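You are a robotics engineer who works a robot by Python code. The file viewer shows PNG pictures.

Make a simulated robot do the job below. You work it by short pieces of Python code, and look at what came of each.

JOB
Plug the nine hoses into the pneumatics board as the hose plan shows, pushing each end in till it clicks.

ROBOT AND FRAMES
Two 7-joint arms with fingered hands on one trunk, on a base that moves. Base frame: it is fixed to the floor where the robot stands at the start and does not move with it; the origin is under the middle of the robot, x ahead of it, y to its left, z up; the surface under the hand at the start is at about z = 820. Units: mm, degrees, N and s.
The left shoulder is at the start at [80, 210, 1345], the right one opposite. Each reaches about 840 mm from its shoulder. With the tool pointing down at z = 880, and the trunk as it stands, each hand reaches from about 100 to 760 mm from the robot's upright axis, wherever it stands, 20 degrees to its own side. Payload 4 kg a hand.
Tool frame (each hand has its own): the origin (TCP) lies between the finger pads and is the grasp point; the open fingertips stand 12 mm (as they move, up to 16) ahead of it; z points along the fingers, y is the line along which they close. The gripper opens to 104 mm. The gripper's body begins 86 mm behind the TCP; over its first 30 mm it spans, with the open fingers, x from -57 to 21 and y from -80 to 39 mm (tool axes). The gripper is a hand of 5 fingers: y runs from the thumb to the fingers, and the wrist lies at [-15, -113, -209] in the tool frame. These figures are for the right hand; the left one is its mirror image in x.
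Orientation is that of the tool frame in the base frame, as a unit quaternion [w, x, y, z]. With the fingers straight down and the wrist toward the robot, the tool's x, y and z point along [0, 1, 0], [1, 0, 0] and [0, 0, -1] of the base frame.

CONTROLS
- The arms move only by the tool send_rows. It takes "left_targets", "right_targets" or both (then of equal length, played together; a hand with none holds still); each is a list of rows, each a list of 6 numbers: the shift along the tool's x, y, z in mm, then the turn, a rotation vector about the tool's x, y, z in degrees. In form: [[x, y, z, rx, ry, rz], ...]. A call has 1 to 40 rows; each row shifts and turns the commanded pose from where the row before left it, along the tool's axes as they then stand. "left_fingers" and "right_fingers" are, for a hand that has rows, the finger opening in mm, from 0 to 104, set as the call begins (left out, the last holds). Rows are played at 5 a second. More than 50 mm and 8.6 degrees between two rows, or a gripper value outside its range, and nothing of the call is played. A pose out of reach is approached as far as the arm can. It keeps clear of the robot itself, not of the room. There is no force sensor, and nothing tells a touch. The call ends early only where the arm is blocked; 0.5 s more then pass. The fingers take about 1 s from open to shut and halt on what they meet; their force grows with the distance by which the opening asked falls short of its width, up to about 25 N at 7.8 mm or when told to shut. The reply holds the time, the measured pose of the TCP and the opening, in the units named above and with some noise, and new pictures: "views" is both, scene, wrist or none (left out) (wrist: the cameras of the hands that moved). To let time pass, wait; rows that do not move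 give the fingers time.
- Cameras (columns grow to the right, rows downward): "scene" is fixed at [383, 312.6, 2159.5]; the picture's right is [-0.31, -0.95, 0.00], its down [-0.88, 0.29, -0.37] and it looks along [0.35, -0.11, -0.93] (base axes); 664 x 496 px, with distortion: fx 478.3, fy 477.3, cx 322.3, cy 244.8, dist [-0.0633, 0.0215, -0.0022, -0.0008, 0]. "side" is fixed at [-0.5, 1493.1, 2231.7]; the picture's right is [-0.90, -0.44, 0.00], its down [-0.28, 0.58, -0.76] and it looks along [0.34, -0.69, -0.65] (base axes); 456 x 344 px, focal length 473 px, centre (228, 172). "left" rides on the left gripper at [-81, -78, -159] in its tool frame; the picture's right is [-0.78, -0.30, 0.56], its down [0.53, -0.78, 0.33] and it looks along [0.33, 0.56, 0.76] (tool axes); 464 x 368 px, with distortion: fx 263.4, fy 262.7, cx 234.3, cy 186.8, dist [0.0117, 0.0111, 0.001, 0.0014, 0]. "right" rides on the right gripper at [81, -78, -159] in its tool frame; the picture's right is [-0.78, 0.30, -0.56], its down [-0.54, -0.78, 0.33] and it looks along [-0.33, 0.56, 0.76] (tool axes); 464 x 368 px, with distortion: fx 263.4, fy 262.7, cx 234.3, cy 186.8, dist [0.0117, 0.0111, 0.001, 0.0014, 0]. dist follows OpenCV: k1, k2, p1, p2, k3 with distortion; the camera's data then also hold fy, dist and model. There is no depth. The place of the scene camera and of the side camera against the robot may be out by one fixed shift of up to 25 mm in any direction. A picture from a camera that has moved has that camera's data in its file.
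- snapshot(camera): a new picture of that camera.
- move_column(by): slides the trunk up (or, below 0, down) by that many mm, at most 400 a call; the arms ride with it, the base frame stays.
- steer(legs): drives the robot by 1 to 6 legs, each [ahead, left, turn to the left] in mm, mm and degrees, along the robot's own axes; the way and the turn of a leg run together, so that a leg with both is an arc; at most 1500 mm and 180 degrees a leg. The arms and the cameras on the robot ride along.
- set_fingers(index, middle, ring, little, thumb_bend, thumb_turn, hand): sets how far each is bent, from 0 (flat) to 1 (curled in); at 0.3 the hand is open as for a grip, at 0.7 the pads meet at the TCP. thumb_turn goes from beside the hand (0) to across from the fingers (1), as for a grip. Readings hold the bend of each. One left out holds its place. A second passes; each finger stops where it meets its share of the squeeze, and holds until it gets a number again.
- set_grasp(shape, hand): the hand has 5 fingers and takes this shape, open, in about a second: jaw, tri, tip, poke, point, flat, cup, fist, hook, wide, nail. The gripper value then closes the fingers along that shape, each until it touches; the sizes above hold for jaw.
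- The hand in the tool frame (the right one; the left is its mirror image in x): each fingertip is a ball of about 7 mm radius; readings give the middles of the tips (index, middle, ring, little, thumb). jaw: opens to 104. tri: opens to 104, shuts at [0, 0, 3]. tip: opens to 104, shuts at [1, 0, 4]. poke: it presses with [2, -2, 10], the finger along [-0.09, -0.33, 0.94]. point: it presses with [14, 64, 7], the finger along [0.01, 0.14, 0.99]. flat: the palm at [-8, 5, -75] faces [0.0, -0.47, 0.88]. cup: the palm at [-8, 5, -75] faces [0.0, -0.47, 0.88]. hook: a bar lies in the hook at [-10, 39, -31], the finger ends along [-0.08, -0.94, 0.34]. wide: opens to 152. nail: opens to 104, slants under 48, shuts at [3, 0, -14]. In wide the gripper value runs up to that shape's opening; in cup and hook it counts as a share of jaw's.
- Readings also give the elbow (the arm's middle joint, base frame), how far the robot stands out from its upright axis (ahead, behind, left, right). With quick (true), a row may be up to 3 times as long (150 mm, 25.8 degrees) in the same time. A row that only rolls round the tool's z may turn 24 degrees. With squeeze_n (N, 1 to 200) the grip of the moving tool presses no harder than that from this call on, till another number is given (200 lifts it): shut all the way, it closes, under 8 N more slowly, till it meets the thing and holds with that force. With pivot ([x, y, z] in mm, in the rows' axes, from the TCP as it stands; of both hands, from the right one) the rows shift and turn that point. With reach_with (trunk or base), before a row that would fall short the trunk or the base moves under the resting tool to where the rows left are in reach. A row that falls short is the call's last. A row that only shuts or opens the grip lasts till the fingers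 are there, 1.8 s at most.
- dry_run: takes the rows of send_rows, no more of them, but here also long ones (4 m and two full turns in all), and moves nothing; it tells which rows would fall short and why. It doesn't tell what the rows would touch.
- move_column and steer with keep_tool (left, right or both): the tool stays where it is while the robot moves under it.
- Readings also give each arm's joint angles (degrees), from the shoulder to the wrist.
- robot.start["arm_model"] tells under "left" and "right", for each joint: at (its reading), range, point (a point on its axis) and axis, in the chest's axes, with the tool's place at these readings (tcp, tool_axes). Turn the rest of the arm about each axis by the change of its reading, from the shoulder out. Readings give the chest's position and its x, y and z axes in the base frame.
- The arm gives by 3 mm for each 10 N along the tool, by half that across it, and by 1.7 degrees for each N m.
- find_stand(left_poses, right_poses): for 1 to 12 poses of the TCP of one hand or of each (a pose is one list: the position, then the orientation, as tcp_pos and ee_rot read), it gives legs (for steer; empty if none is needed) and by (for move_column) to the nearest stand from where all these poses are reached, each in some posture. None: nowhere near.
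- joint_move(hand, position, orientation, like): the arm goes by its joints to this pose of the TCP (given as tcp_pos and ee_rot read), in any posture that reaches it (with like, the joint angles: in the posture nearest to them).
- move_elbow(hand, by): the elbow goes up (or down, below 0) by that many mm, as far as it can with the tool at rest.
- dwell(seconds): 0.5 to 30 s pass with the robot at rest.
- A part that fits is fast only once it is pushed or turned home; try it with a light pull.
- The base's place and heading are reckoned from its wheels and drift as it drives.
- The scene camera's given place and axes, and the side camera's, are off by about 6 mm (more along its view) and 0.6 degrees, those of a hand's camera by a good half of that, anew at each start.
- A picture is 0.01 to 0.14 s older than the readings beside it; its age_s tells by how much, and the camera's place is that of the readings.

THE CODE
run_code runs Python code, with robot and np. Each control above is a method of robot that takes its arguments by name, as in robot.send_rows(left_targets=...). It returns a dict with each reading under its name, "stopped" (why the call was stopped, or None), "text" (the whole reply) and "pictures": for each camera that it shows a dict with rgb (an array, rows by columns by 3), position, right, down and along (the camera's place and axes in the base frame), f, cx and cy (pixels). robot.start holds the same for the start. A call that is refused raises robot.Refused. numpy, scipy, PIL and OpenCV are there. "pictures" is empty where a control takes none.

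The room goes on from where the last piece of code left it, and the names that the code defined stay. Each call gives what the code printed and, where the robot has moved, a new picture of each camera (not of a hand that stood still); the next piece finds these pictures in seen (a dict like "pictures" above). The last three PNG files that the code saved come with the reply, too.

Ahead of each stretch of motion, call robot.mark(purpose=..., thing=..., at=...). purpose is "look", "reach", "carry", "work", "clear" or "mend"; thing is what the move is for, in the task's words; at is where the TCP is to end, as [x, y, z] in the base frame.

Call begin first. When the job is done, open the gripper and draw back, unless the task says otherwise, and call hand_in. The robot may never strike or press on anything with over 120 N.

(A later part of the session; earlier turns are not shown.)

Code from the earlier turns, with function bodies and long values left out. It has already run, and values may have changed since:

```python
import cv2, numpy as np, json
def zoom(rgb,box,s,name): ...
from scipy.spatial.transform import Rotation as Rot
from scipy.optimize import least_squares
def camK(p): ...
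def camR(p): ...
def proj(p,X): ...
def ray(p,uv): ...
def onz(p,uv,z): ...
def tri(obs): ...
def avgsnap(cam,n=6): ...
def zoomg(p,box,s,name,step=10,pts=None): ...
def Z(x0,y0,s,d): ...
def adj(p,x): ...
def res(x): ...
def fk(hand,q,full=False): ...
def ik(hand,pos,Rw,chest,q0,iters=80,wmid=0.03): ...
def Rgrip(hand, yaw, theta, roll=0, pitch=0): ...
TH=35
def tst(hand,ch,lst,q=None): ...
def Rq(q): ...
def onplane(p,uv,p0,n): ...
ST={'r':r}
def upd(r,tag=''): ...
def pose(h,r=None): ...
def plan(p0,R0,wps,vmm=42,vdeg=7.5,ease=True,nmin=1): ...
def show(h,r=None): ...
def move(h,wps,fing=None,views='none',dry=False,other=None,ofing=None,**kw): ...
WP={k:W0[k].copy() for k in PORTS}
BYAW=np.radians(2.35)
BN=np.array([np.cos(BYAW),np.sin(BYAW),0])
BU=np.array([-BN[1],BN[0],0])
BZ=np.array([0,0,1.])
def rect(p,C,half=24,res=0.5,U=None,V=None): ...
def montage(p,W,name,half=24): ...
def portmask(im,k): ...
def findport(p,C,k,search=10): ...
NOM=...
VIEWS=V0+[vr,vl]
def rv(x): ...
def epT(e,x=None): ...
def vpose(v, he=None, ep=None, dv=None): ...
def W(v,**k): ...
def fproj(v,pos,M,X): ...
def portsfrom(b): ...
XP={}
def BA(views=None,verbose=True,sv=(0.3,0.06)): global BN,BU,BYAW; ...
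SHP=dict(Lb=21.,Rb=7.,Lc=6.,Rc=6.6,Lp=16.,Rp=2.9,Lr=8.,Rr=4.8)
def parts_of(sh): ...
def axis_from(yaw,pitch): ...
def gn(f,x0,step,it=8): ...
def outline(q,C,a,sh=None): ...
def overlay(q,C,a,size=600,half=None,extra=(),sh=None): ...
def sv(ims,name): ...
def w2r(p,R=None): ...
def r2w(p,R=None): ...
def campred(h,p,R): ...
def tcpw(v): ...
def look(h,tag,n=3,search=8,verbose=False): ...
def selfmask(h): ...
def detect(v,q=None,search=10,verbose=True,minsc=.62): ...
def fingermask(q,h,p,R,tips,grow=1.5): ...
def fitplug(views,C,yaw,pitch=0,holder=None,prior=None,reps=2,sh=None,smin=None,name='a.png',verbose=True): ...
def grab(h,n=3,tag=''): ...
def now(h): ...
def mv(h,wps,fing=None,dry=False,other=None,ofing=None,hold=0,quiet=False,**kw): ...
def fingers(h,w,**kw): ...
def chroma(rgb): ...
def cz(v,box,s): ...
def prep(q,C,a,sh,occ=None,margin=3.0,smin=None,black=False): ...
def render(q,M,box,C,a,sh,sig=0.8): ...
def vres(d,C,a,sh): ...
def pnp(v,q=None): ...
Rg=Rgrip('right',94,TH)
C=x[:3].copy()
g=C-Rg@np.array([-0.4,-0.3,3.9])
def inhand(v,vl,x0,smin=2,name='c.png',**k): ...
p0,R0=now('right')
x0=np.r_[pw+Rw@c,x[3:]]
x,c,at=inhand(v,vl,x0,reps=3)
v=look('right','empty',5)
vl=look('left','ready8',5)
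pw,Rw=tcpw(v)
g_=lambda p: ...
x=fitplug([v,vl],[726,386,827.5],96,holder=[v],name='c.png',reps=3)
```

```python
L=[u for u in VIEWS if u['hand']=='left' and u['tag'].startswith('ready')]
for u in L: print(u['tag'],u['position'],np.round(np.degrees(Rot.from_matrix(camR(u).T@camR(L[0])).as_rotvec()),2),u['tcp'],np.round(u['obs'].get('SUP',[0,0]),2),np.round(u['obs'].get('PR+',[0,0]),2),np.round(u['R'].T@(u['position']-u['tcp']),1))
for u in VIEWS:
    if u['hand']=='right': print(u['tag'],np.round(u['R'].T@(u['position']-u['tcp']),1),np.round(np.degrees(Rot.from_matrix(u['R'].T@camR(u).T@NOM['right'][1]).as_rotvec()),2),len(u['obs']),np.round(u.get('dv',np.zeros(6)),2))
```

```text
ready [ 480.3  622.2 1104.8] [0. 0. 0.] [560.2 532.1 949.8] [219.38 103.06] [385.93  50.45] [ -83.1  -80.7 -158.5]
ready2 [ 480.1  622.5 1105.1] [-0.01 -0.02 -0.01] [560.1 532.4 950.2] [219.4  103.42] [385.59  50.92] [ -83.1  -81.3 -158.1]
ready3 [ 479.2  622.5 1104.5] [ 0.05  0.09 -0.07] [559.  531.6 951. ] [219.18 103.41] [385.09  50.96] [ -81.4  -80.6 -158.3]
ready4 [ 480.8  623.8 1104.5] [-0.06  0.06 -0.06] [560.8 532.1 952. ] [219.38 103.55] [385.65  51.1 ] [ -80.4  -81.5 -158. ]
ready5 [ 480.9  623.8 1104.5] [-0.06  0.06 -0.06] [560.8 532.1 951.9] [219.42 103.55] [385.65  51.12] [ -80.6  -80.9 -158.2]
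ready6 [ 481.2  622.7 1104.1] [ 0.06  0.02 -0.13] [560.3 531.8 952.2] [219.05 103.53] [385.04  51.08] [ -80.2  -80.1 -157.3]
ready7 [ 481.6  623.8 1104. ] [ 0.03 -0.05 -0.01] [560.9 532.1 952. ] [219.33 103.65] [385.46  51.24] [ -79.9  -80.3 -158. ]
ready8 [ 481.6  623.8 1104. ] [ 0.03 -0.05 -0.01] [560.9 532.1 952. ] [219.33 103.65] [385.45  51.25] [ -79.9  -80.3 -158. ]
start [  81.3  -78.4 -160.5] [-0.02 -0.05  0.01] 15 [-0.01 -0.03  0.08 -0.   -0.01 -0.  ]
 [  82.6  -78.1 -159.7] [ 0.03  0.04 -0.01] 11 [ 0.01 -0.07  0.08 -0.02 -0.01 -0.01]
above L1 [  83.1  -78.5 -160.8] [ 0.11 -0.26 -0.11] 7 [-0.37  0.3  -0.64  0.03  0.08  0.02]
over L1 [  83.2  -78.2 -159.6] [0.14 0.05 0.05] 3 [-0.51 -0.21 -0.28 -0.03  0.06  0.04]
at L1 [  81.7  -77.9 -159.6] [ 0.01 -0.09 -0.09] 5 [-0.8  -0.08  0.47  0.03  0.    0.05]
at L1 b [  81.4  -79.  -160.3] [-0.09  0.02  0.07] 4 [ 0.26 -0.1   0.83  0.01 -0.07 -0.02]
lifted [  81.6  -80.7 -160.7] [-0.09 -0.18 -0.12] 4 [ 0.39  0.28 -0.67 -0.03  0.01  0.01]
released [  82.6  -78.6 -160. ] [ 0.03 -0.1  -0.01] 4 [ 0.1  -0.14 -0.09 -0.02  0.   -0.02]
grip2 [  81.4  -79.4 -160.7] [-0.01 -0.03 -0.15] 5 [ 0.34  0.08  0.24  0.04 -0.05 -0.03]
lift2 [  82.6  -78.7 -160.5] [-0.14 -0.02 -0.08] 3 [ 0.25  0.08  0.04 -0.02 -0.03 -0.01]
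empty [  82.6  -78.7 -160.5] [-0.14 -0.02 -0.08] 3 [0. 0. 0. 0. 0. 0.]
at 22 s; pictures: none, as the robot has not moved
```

```python
SV=(0.7,0.08)
def refine(v):
    if not v['obs']: v['dv']=np.zeros(6);return
    X=np.array([WP[k] if k in WP else XP[k] for k in v['obs']]);ob=np.array(list(v['obs'].values()))
    def f(d):
        pos,M=vpose(v,dv=d);return np.r_[((fproj(v,pos,M,X)-ob)/0.12).ravel(),d[:3]/SV[0],d[3:]/SV[1]]
    s=least_squares(f,np.zeros(6),loss='soft_l1',f_scale=2);v['dv']=s.x;v['res']=np.abs(s.fun[:-6]).max()*0.12
def look(h,tag,n=2,search=8,verbose=False):
    v=grab(h,n,tag);detect(v,W(v),search=search,verbose=verbose,minsc=.78);refine(v);VIEWS.append(v);return v
BA(sv=SV)
x=fitplug([v,vl],[728,386,827.5],98,holder=[v],name='c.png',reps=3)
print(onz(W(v),np.array([(200,272.5),(222,280),(240,284.5)]),823.5))
print(onz(W(vl),np.array([(250,182.5),(265,181.5),(280,182)]),823.5))
for i,j in((7,8),(9,10)):
    print(VIEWS[i]['tag'],tcpw(VIEWS[i])[0]);fitplug([VIEWS[i],VIEWS[j]],[735,385.5,827.5],92.5,holder=[VIEWS[i]],name=None)
for u in VIEWS[11:]:
    if u['hand']=='right': print(u['tag'],tcpw(u)[0])
```

```text
board [ 799.41    2.24  905.24 1035.06    0.22    0.05] sd [2.29 0.14 0.97 0.87 0.21 0.15]
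he L [ 0.99 -0.09 -0.1   0.22 -0.01  0.12] [0.93 1.8  0.91 0.1  0.04 0.1 ]
he R [-3.53  0.46  1.    0.22 -0.09 -0.39] [1.02 1.81 0.8  0.08 0.06 0.11]
ep {1: array([-1.13, -2.64,  0.15])}
  right released 4 rms 0.04 max 0.10 [ 0.1  -0.24 -0.09 -0.01  0.   -0.01]
  left ready5 14 rms 0.17 max 0.66 [ 0.08 -0.3   0.08  0.05  0.   -0.01]
  right grip2 5 rms 0.06 max 0.13 [ 0.39  0.06  0.35  0.05 -0.02 -0.03]
  left ready6 14 rms 0.05 max 0.16 [-0.43  0.36  0.52 -0.06 -0.02  0.02]
  right lift2 3 rms 0.05 max 0.08 [ 0.44  0.16  0.01 -0.03 -0.01  0.  ]
  left ready7 9 rms 0.05 max 0.08 [-0.71 -0.52  0.18 -0.04  0.01 -0.05]
  right empty 3 rms 0.05 max 0.07 [ 0.43  0.16  0.01 -0.02 -0.01  0.  ]
  left ready8 9 rms 0.05 max 0.08 [-0.71 -0.52  0.18 -0.04  0.01 -0.05]
plug [729.55 385.62 826.97  97.3   -0.69] sd [0.16 0.1  0.23 0.49 0.81] rms 9.9
[[709.35997173 399.62775799 823.5       ]
 [710.38343201 380.93015614 823.5       ]
 [712.36693373 366.50739362 823.5       ]]
[[710.73269453 398.82632749 823.5       ]
 [712.86652575 368.5950844  823.5       ]
 [711.76587388 337.80739968 823.5       ]]
at L1 [735.55058093 383.47204846 832.20212955]
plug [736.72 385.14 826.88  92.73  -0.68] sd [0.08 0.07 0.18 0.27 0.49] rms 8.3
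at L1 b [734.89019403 382.85197136 830.27514582]
plug [732.47 384.52 828.23  92.36  -2.11] sd [0.23 0.15 0.47 0.41 0.72] rms 6.6
lifted [725.16614674 383.24526814 862.45645207]
released [733.40578314 383.97428036 840.40592272]
grip2 [732.09571946 383.6525836  833.35634845]
lift2 [732.39604887 383.90829059 860.8815082 ]
empty [732.39203471 383.90626328 860.88472757]
at 22 s; pictures: c.png
```

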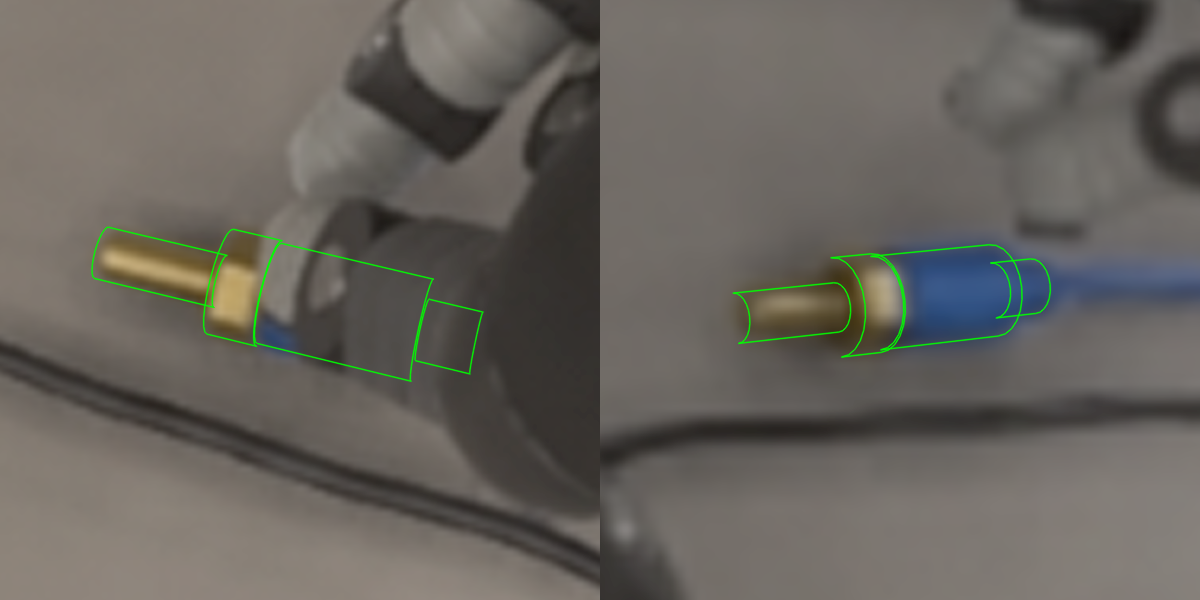

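```python
robot.mark(purpose="mend",thing="blue hose, left end: grip anew clear of the black hose",at=[742,385,831])
Rg=Rgrip('right',95,TH);yy=385.6-2.2
r=mv('right',[([734,yy-.5,843],Rg),([735.5,yy,836],Rg),([741,yy+.5,832.5],Rg),([742,yy+.6,831.2],Rg)],fing=21,vmm=7,ease=False,squeeze_n=12)
print(ST['r']['right_fingertips'],ST['r']['right_bend'])
v=look('right','down3');vl=look('left','ready9');print(now('right')[0])
x,c,at=inhand(v,vl,[737,386,827,96,0],smin=None,reps=3)
```

```text
5 rows err [1.6 0.1 0.5] [ 0.1   0.01 -0.01]
right t 23.9 pos [744.9 385.3 831.7] w 21.0 tips [0.6, 16.6, 4.5] [0.0, -19.0, 3.1] q [  15.   47. -100.   52.   24.  -12.   87.] el [ 488.   30. 1141.]
[[0.6, 16.6, 4.5], [-8.9, -3.7, -46.9], [-25.6, -7.4, -56.0], [-37.8, -9.0, -62.2], [0.0, -19.0, 3.1]] [0.62, 0.93, 0.95, 0.96, 0.62, 1.0]
[742.95532584 384.71313308 832.37210095]
plug [738.19 385.68 827.03  91.47  -0.2 ] sd [0.09 0.07 0.17 0.31 0.58] rms 7.6
in hand [-1.9 -4.7  5.1] theta 35.4 yaw 3.5 below tips 2.4 ahead -1.3 side -3.5 sep 35.6
at 24 s; pictures: scene, right, side, c.png
```

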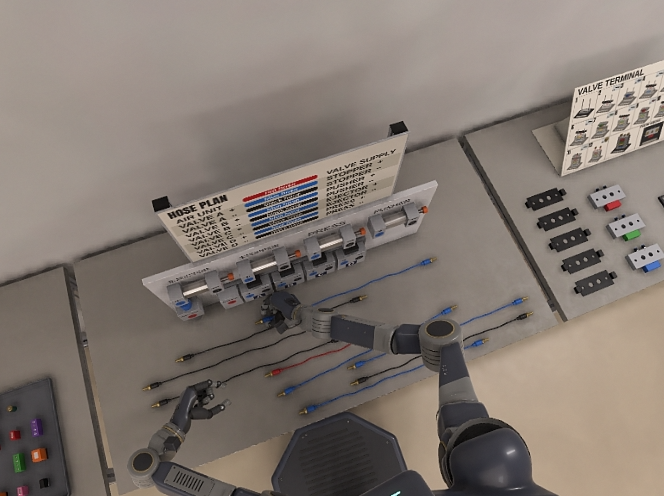

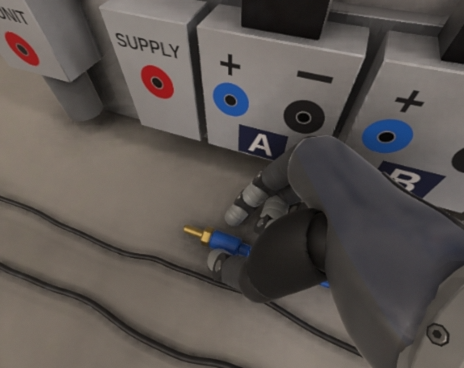

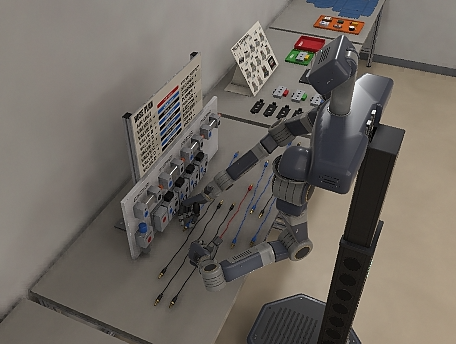

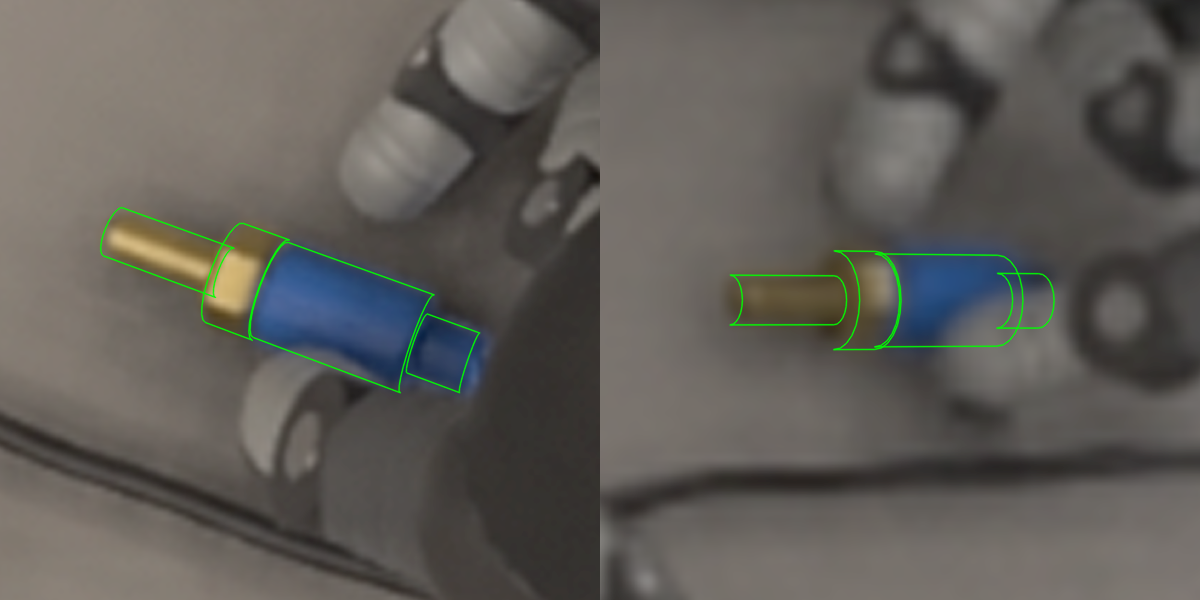

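```python
p0,R0=now('right')
r=mv('right',[(p0+[-1.5,0,-2.2],rv([0,0,-2])@R0)])
print(ST['r']['right_fingertips'],ST['r']['right_bend'])
v=look('right','down4');vl=look('left','ready10');print(now('right')[0]-p0)
x,c,at=inhand(v,vl,x,smin=None)
```

```text
1 rows err [1.3 0.3 2.7] [-0.14  0.25  0.09]
right t 24.6 pos [744.1 386.3 832.9] w 21.5 tips [0.2, 17.1, 3.8] [-0.4, -17.4, 2.9] q [ 16.  44. -96.  54.  21. -14.  87.] el [ 477.   29. 1131.]
[[0.2, 17.1, 3.8], [-8.9, -3.7, -46.9], [-25.6, -7.4, -56.0], [-37.8, -9.0, -62.2], [-0.4, -17.4, 2.9]] [0.61, 0.93, 0.95, 0.96, 0.62, 1.0]
[-1.16725881 -0.70954156 -0.36304327]
plug [738.74 385.74 826.97  92.     0.12] sd [0.08 0.06 0.16 0.29 0.55] rms 8.1
in hand [-1.3 -2.9  5.2] theta 34.8 yaw 1.3 below tips 2.2 ahead 0.0 side -2.8 sep 34.5
at 25 s; pictures: scene, side, c.png
```

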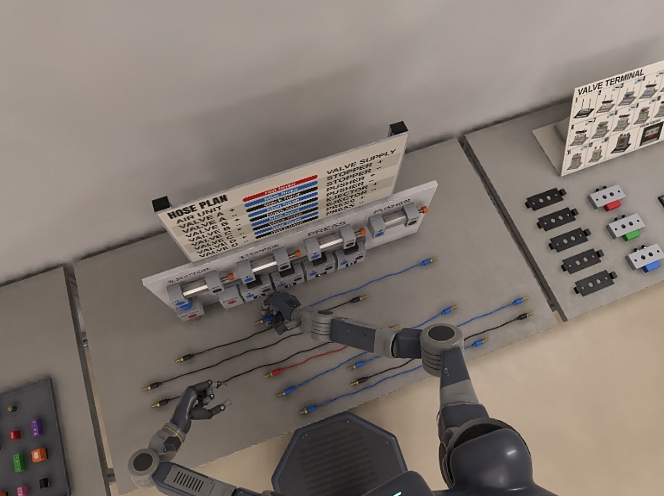

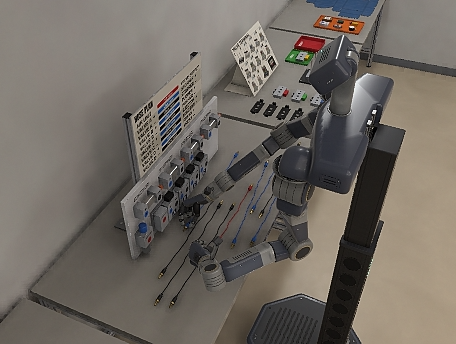

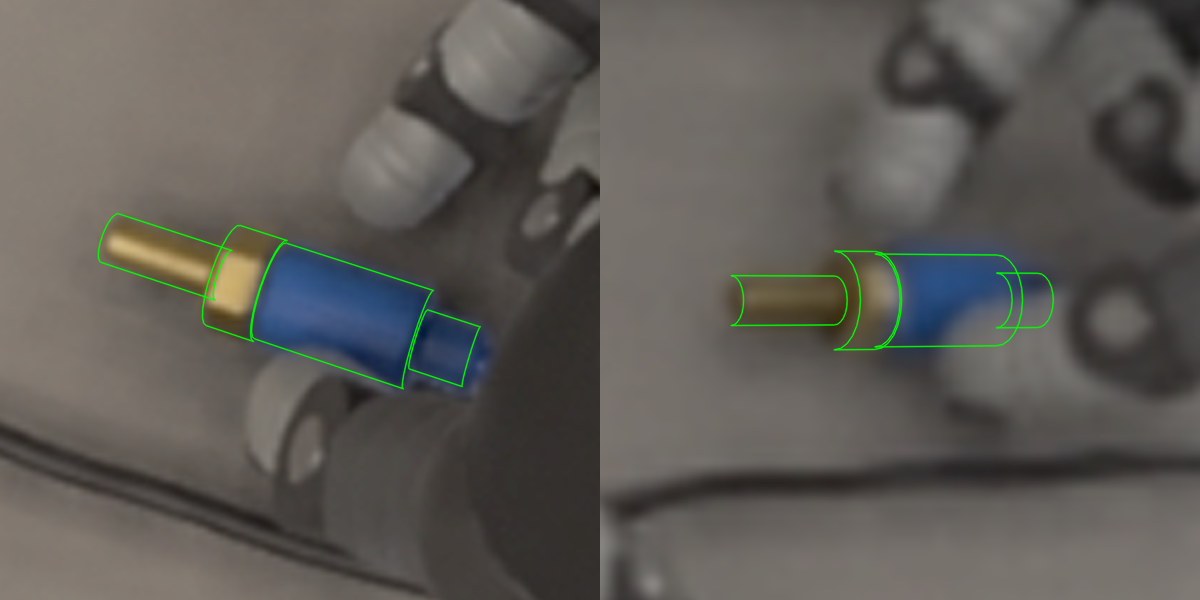

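```python
p0,R0=now('right')
r=mv('right',[(p0+[-1.5,0,2.4],R0)],quiet=True)
r=fingers('right',0,squeeze_n=12)
print(ST['r']['right_fingertips'],ST['r']['right_bend'])
v=look('right','grip3');vl=look('left','ready11');print(now('right')[0])
x,c,at=inhand(v,vl,x)
```

```text
1 rows err [ 0.9 -0.5 -2.3] [ 0.12  0.18 -0.19]
right t 26.0 pos [740.2 384.8 832.6] w 6.9 tips [1.0, 11.2, 5.1] [1.0, -14.7, 4.2] q [ 16.  44. -96.  54.  20. -15.  87.] el [ 474.   29. 1131.]
[[1.0, 11.2, 5.1], [-8.9, -3.7, -46.9], [-25.6, -7.4, -56.0], [-37.8, -9.0, -62.2], [1.0, -14.7, 4.2]] [0.65, 0.93, 0.95, 0.96, 0.66, 1.0]
[738.95191265 383.88919025 832.34137508]
plug [737.63 386.02 826.88  91.57  -0.34] sd [0.15 0.1  0.34 0.39 0.78] rms 7.1
in hand [-1.3 -1.2  5.7] theta 35.3 yaw 1.6 below tips 2.2 ahead -1.3 side 0.6 sep 25.9
at 26 s; pictures: scene, right, side, c.png
```

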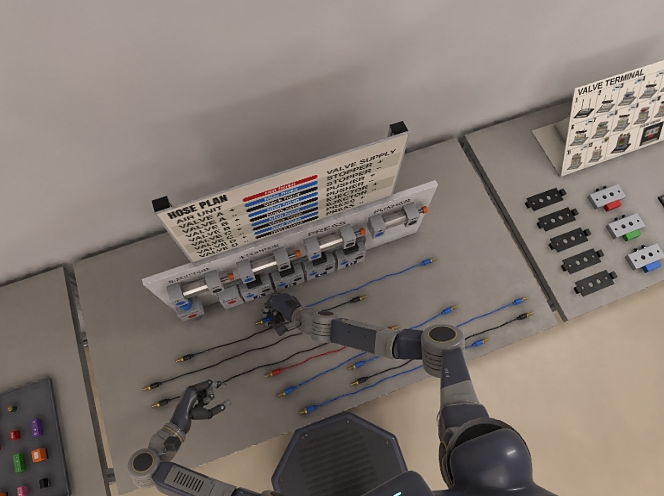

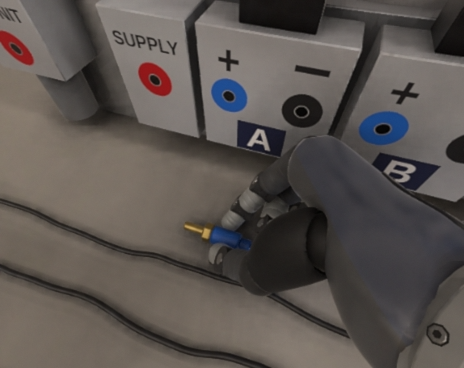

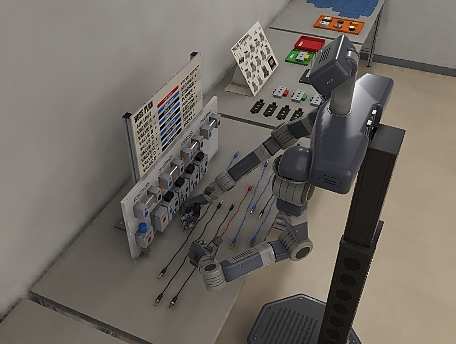

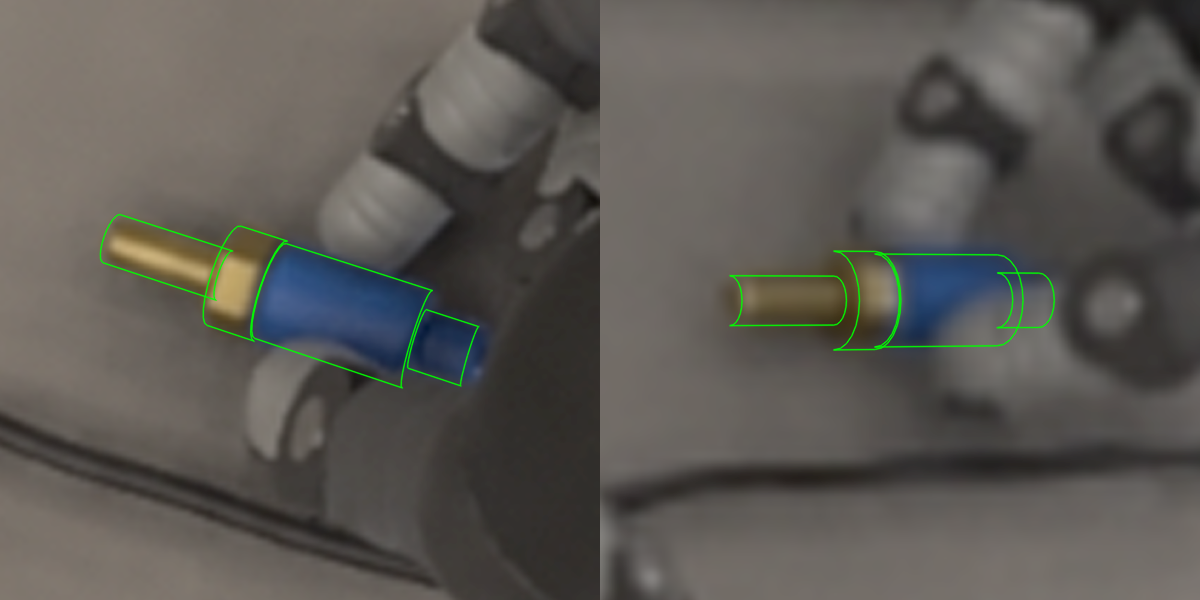

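```python
r=upd(robot.dwell(seconds=0.6),'dwell');show('right');print(r['right_bend'])
robot.mark(purpose="carry",thing="blue hose, left end, to valve B +",at=list(w2r(WP['B+']-17*BN)))
p0,R0=now('right')
r=mv('right',[(p0+[0,0,12],R0)],vmm=4,ease=False)
print(ST['r']['right_fingertips'],ST['r']['right_bend'])
v=look('right','lift3');vl=look('left','ready12');print(now('right')[0])
zoomg(g_(v),(160,190,280,300),9,'a.png',10)
zoomg(g_(vl),(230,125,310,195),15,'b.png',10)
pw,Rw=tcpw(v);x,c,at=inhand(v,vl,np.r_[pw+Rw@c,x[3:]],reps=3)
```

```text
right t 26.6 pos [741.  385.1 830.4] w 11.4 tips [0.8, 9.7, 4.6] [1.2, -15.2, 1.6] q [ 16.  44. -96.  54.  20. -15.  87.] el [ 474.   30. 1131.]
[0.67, 0.96, 0.98, 0.99, 0.65, 1.0]
3 rows err [ 1.  -1.1  1.3] [0. 0. 0.]
right t 27.5 pos [742.  384.  843.7] w 10.2 tips [2.4, 10.8, 4.0] [0.3, -13.6, 2.4] q [ 17.  45. -98.  57.  20. -16.  88.] el [ 478.   23. 1138.]
[[2.4, 10.8, 4.0], [-8.0, -2.6, -57.5], [-24.6, -5.5, -64.3], [-37.4, -6.2, -70.0], [0.3, -13.6, 2.4]] [0.66, 1.0, 1.0, 1.0, 0.65, 1.0]
[740.38543836 383.59583598 843.5485725 ]
plug [739.14 385.31 838.16  93.62  -0.19] sd [0.21 0.14 0.43 0.38 0.68] rms 7.2
in hand [-1.6 -1.1  5.4] theta 35.1 yaw -0.5 below tips 3.5 ahead -1.2 side 0.3 sep 24.4
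at 28 s; pictures: scene, right, side, a.png, b.png, c.png
```

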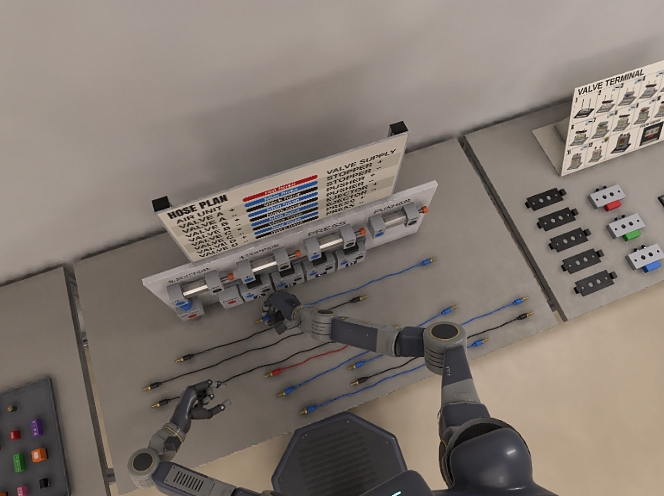

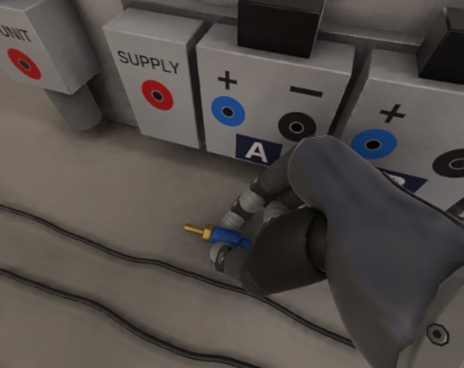

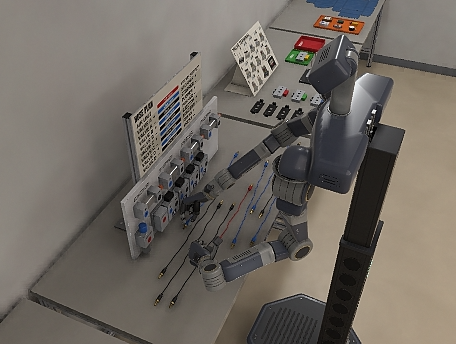

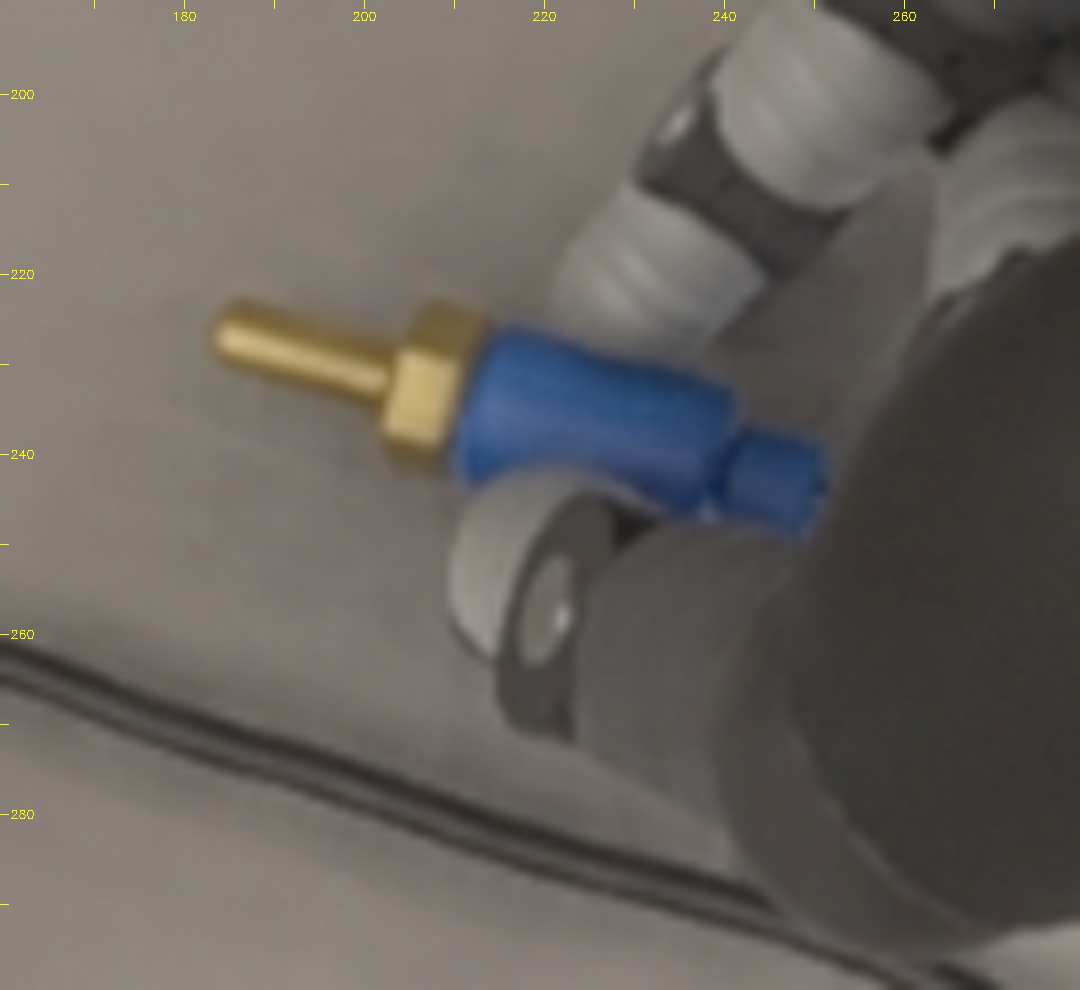

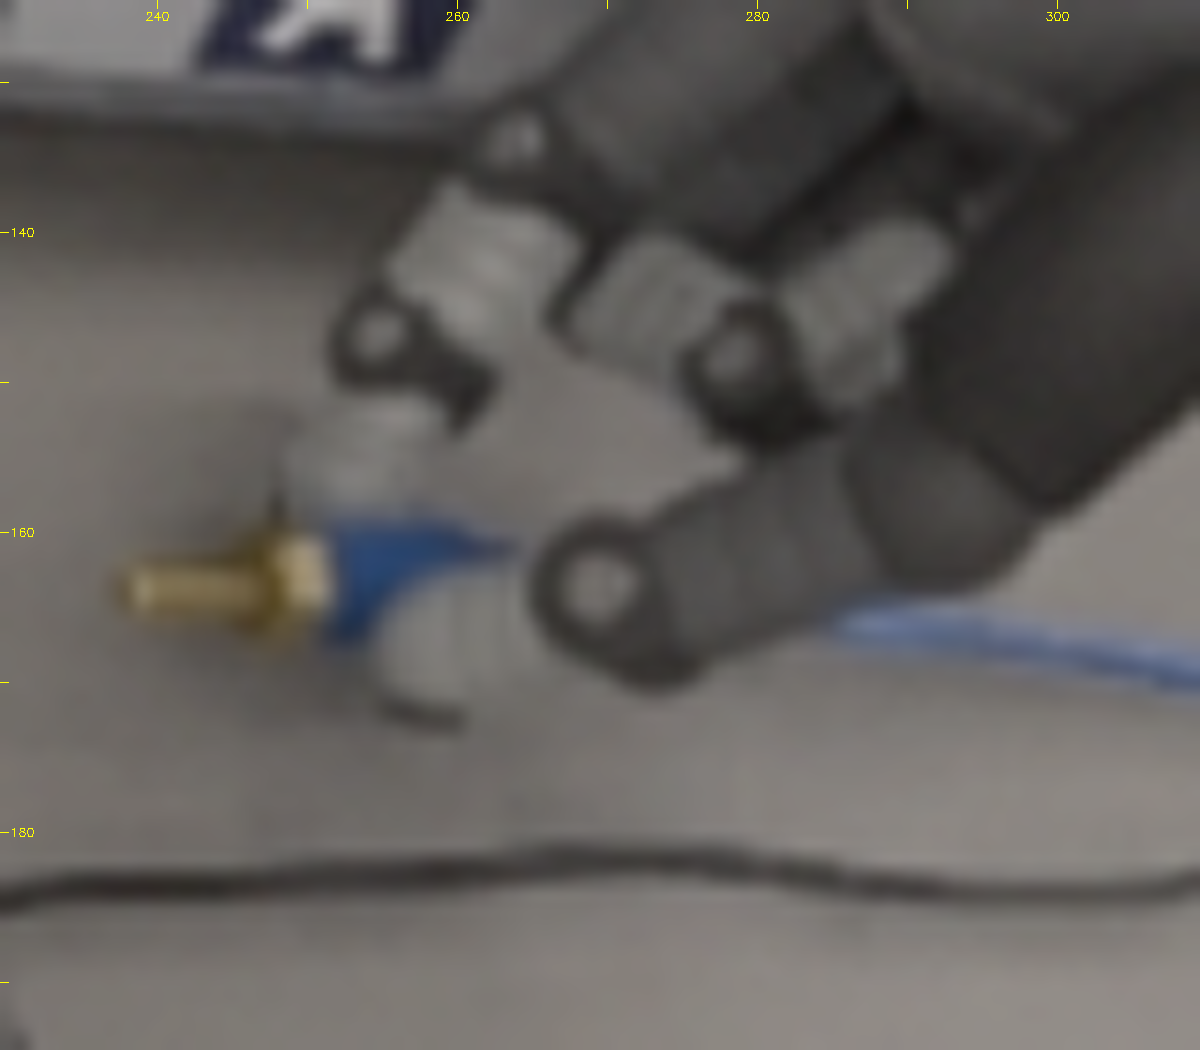

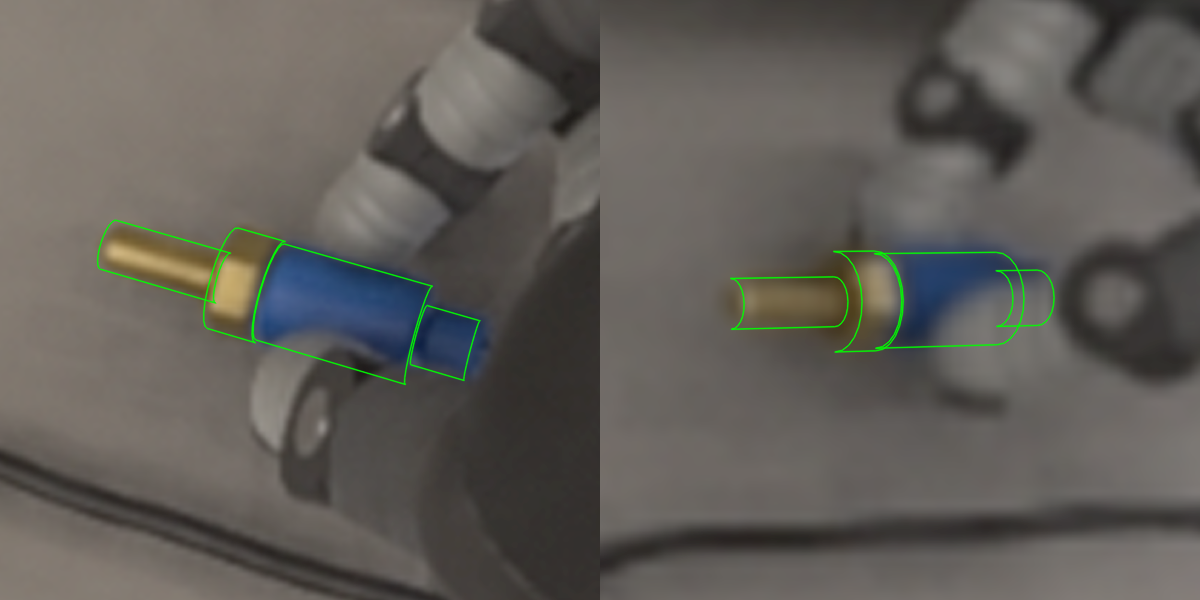

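```python
HS=np.array([(1,11,4,7),(2,13,-16,9),(4,22,-40,10),(8,28,-80,14),(1,-14,3,8),(1,-16,-20,11),(2,-25,-55,15),(0,-10,-100,24),(-35,-10,-100,24),(-35,20,-80,20),(-10,25,-28,9),(-27,25,-32,9),(-43,20,-42,9),(-27,2,-30,9),(-43,0,-42,9),(-15,-70,-150,45),(-15,-113,-209,55),(84,-84,-168,28)],float)
def spheres(h,p,R):
    X=HS[:,:3].copy()
    if h=='left': X[:,0]*=-1
    return p+X@R.T,HS[:,3]
def clearance(h,wps,start=None,**pk):
    p,R=start or now(h);rows=plan(p,R,wps,**pk);best=(1e9,);bt=1e9;bo=1e9
    o='left' if h=='right' else 'right';Xo,ro=spheres(o,*now(o))
    for i,row in enumerate(rows):
        p=p+R@row[:3];R=R@rv(row[3:]);X,rad=spheres(h,p,R)
        d=-(X-WP['B+'])@BN;dz=np.maximum(X[:,2]-1080,0)
        dd=np.minimum(np.hypot(np.maximum(d,0),dz),d+58)-rad
        if dd.min()<best[0]: best=(round(dd.min(),1),i,int(dd.argmin()))
        bt=min(bt,(X[:,2]-rad-820.5).min());bo=min(bo,(np.linalg.norm(X[:,None]-Xo[None],axis=2)-rad[:,None]-ro[None]).min())
    print('clear: board',best,'table %.0f other hand %.0f'%(bt,bo))
def tipL(): return SHP['Lb']/2+SHP['Lc']+SHP['Lp']
def align(a,b):
    return Rot.align_vectors([b],[a])[0].as_matrix()
def portpose(h,k,c,at,gap,roll=30,R=None,off=(0,0)):
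    R=Rgrip(h,np.degrees(BYAW),TH,roll) if R is None else R
    R=align(R@at,BN)@R
    return WP[k]+off[0]*BU+off[1]*BZ-BN*(gap+tipL())-R@c,R
pf,Rf=portpose('right','B+',c,at,7)
p0,R0=now('right')
wps=[(p0+[-12,-5,35],rv([0,0,-10])@R0),(pf+[-35,15,12],Rgrip('right',30,TH,22)),(pf,Rf)]
clearance('right',wps);mv('right',wps,dry=True)
r=mv('right',wps)
v=look('right','pre B+');vl=look('left','ready13')
pw,Rw=tcpw(v);a=Rw@at
x,c,at=inhand(v,vl,np.r_[pw+Rw@c,np.degrees(np.arctan2(a[1],a[0])),np.degrees(np.arcsin(a[2]))],reps=3)
def rel(x,k):
    a=axis_from(*x[3:]);T=x[:3]+a*tipL()-WP[k]
    print(k,'tip: depth %.1f left %.1f up %.1f | yaw %.1f pitch %.1f'%(T@BN,T@BU,T[2],x[3]-np.degrees(BYAW),x[4]));return T@BN,T@BU,T[2]
rel(x,'B+');print(list(v['obs']),list(vl['obs']))
```

```text
clear: board (np.float64(19.9), 0, 3) table 25 other hand 177
15 rows: every row is in reach
15 rows err [-0.8 -0.4 -0. ] [-0.08 -0.19 -0.01]
right t 30.9 pos [757.9 309.4 909.3] w 8.2 tips [2.4, 10.8, 4.0] [0.4, -13.2, 2.9] q [  1.  34. -56.  70.  -1. -81. 160.] el [ 433.   91. 1086.]
plug [758.93 311.93 904.69   4.36   0.45] sd [0.12 0.13 0.39 0.34 0.74] rms 10.7
in hand [-1.8 -0.8  5.6] theta 35.8 yaw -2.4 below tips 3.6 ahead -1.4 side 0.4 sep 24.0
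B+ tip: depth -7.4 left 0.8 up -0.3 | yaw 2.1 pitch 0.4
['A+', 'A-', 'B+', 'B-', 'C+', 'C-'] ['AIR', 'SUP', 'A+', 'A-', 'B+', 'ST+', 'ST-', 'PR+']
at 31 s; pictures: scene, right, side, c.png
```

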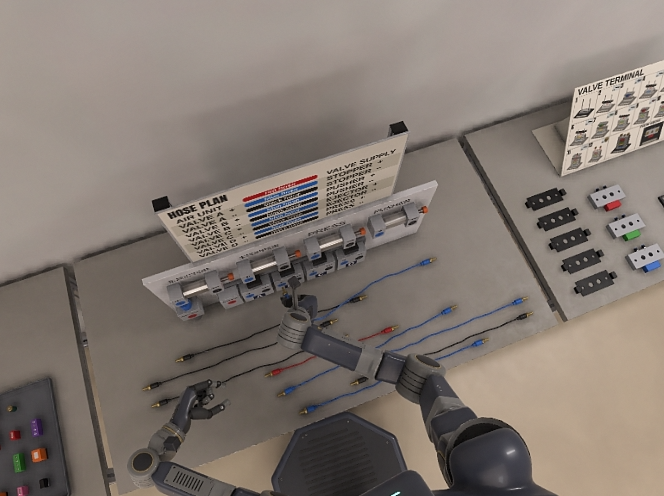

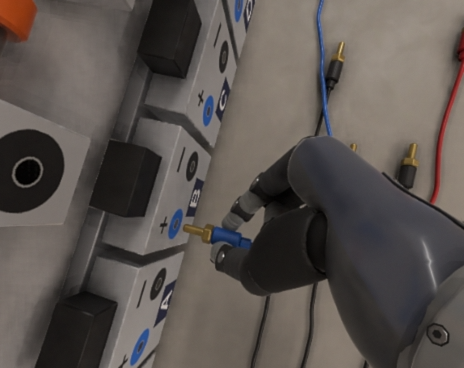

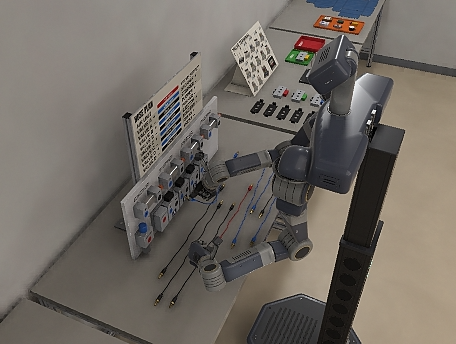

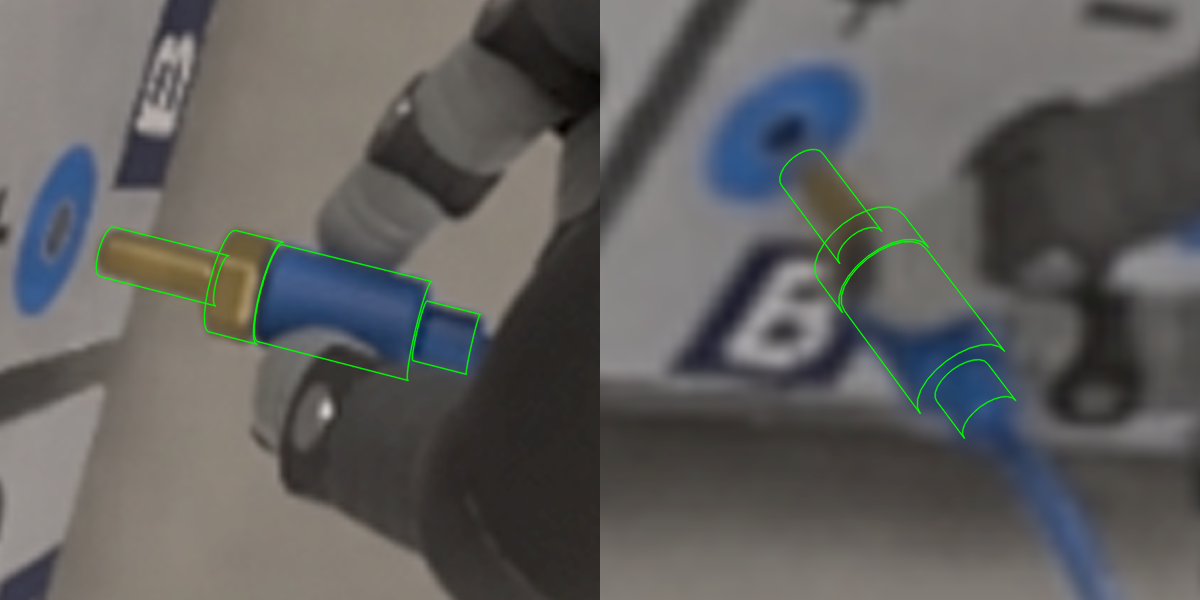

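```python
robot.mark(purpose="work",thing="blue hose, left end, into valve B +",at=list(w2r(WP['B+']-17*BN)))
def obsplug(h,tag,k=None,smin=2,two=True,reps=2):
    global x,c,at,v,vl
    o='left' if h=='right' else 'right'
    v=look(h,tag);vl=look(o,tag+' o') if two else None
    pw,Rw=tcpw(v);a=Rw@at
    x,c,at=inhand(v,vl,np.r_[pw+Rw@c,np.degrees(np.arctan2(a[1],a[0])),np.degrees(np.arcsin(a[2]))],reps=reps,smin=smin)
    if k: return rel(x,k)
R0=now('right')[1]
w1=portpose('right','B+',c,at,3,R=R0);w2=portpose('right','B+',c,at,-8,R=R0)
r=mv('right',[w1,w2],vmm=4,ease=False)
v=look('right','in B+');vl=look('left','o')
pw,Rw=tcpw(v);a=Rw@at;print(pw-w2[0])
xp=np.r_[pw+Rw@c,np.degrees(np.arctan2(a[1],a[0])),np.degrees(np.arcsin(a[2]))];rel(xp,'B+')
sv([overlay(W(u),xp[:3],a) for u in(v,vl)],'a.png')
```

```text
4 rows err [-1.3 -0.   0.5] [ 0.27  0.1  -0.06]
right t 32.2 pos [772.4 310.6 910.2] w 8.5 tips [2.4, 10.8, 4.0] [0.4, -13.2, 2.9] q [ -2.  37. -54.  65.   1. -81. 161.] el [ 448.   97. 1099.]
[-1.44785354 -0.98587339  0.52663493]
B+ tip: depth 6.5 left -0.8 up 0.3 | yaw 0.1 pitch -0.4
at 32 s; pictures: scene, right, side, a.png
```

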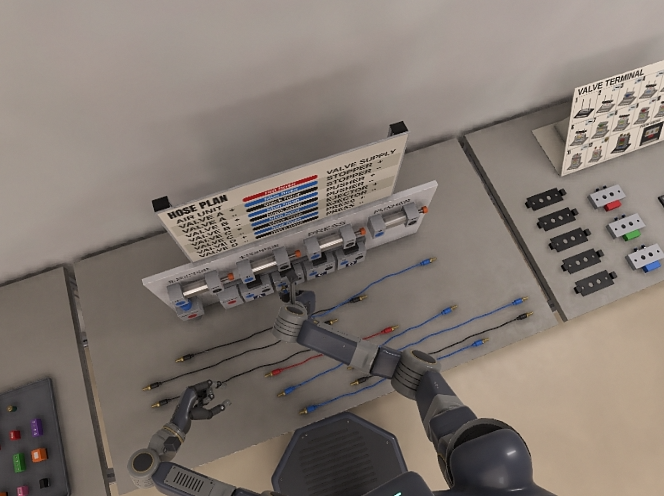

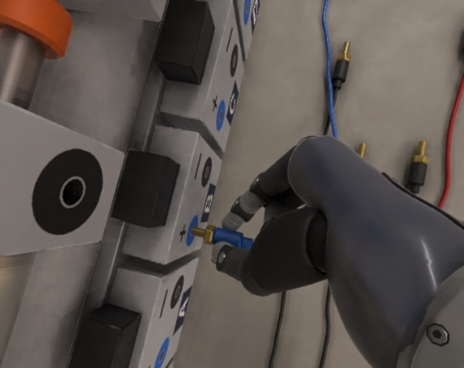

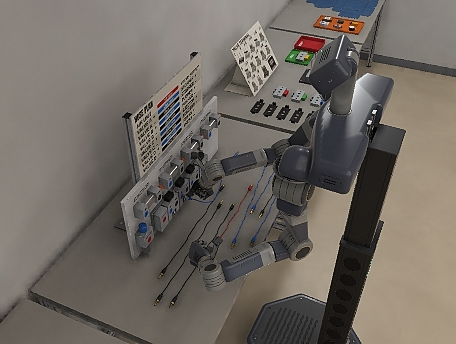

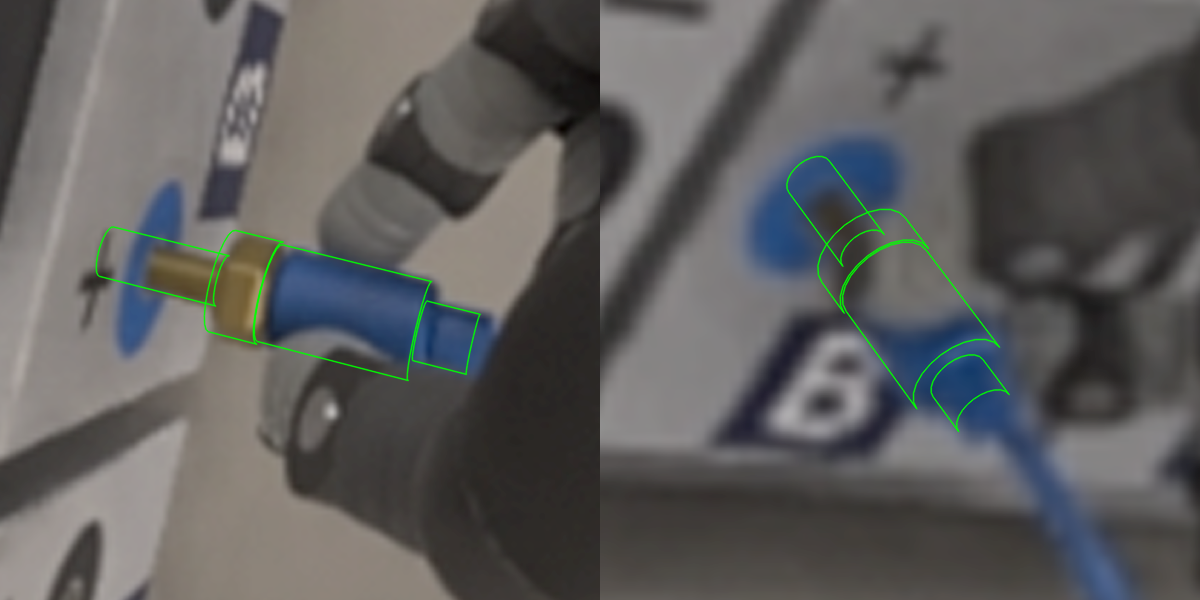

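```python
def push(h,d,n=None,**kw):
    p0,R0=now(h);return mv(h,[(p0+BN*d,R0)],vmm=abs(d)/(n or max(1,round(abs(d)/4)))+.01,ease=False,**kw)
def seat(h,k,tag='seat',two=True,name='a.png'):
    # depth of the plug along the port axis, from the pictures
    global v,vl
    o='left' if h=='right' else 'right'
    v=look(h,tag);vs=[v]
    if two: vl=look(o,'o');vs.append(vl)
    pw,Rw=tcpw(v);d0=(pw+Rw@c-WP[k])@BN+tipL()
    q=W(v);occ=fingermask(q,h,pw,Rw,v['tips'])
    best=[]
    C=lambda d:WP[k]+BN*(d-tipL())
    sh=dict(SHP,Lp=1.5)
    dd=prep(q,C(min(d0,16.4)),BN,sh,occ,margin=6,smin=-14)
    ds=np.arange(min(d0,16.4)-8,min(d0,16.4)+4,.2);e=[(vres(dd,C(d),BN,sh)**2).sum() for d in ds];d=ds[np.argmin(e)]
    print(k,'hand says depth %.1f, picture says %.1f'%(d0,d),'lateral',np.round([(pw+Rw@c-WP[k])@BU,(pw+Rw@c-WP[k])[2]],1))
    ims=[overlay(W(u),C(d),BN,500) for u in vs];ims.append(zoomg(g_(v),(170,195,270,295) if h=='right' else (194,195,294,295),5,None,0))
    sv(ims,name);return d0,d
r=push('right',12,hold=1)
seat('right','B+')
```

```text
3 rows err [-1.3 -0.7  2.8] [ 0.01 -0.41 -0.47]
right t 33.4 pos [782.9 309.4 913. ] w 8.8 tips [2.1, 6.4, 1.9] [0.7, -7.6, 0.8] q [ -3.  38. -52.  63.   2. -80. 161.] el [ 455.  102. 1104.]
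B+ hand says depth 18.3, picture says 13.6 lateral [-2.7  3.9]
at 33 s; pictures: scene, right, side, a.png
```

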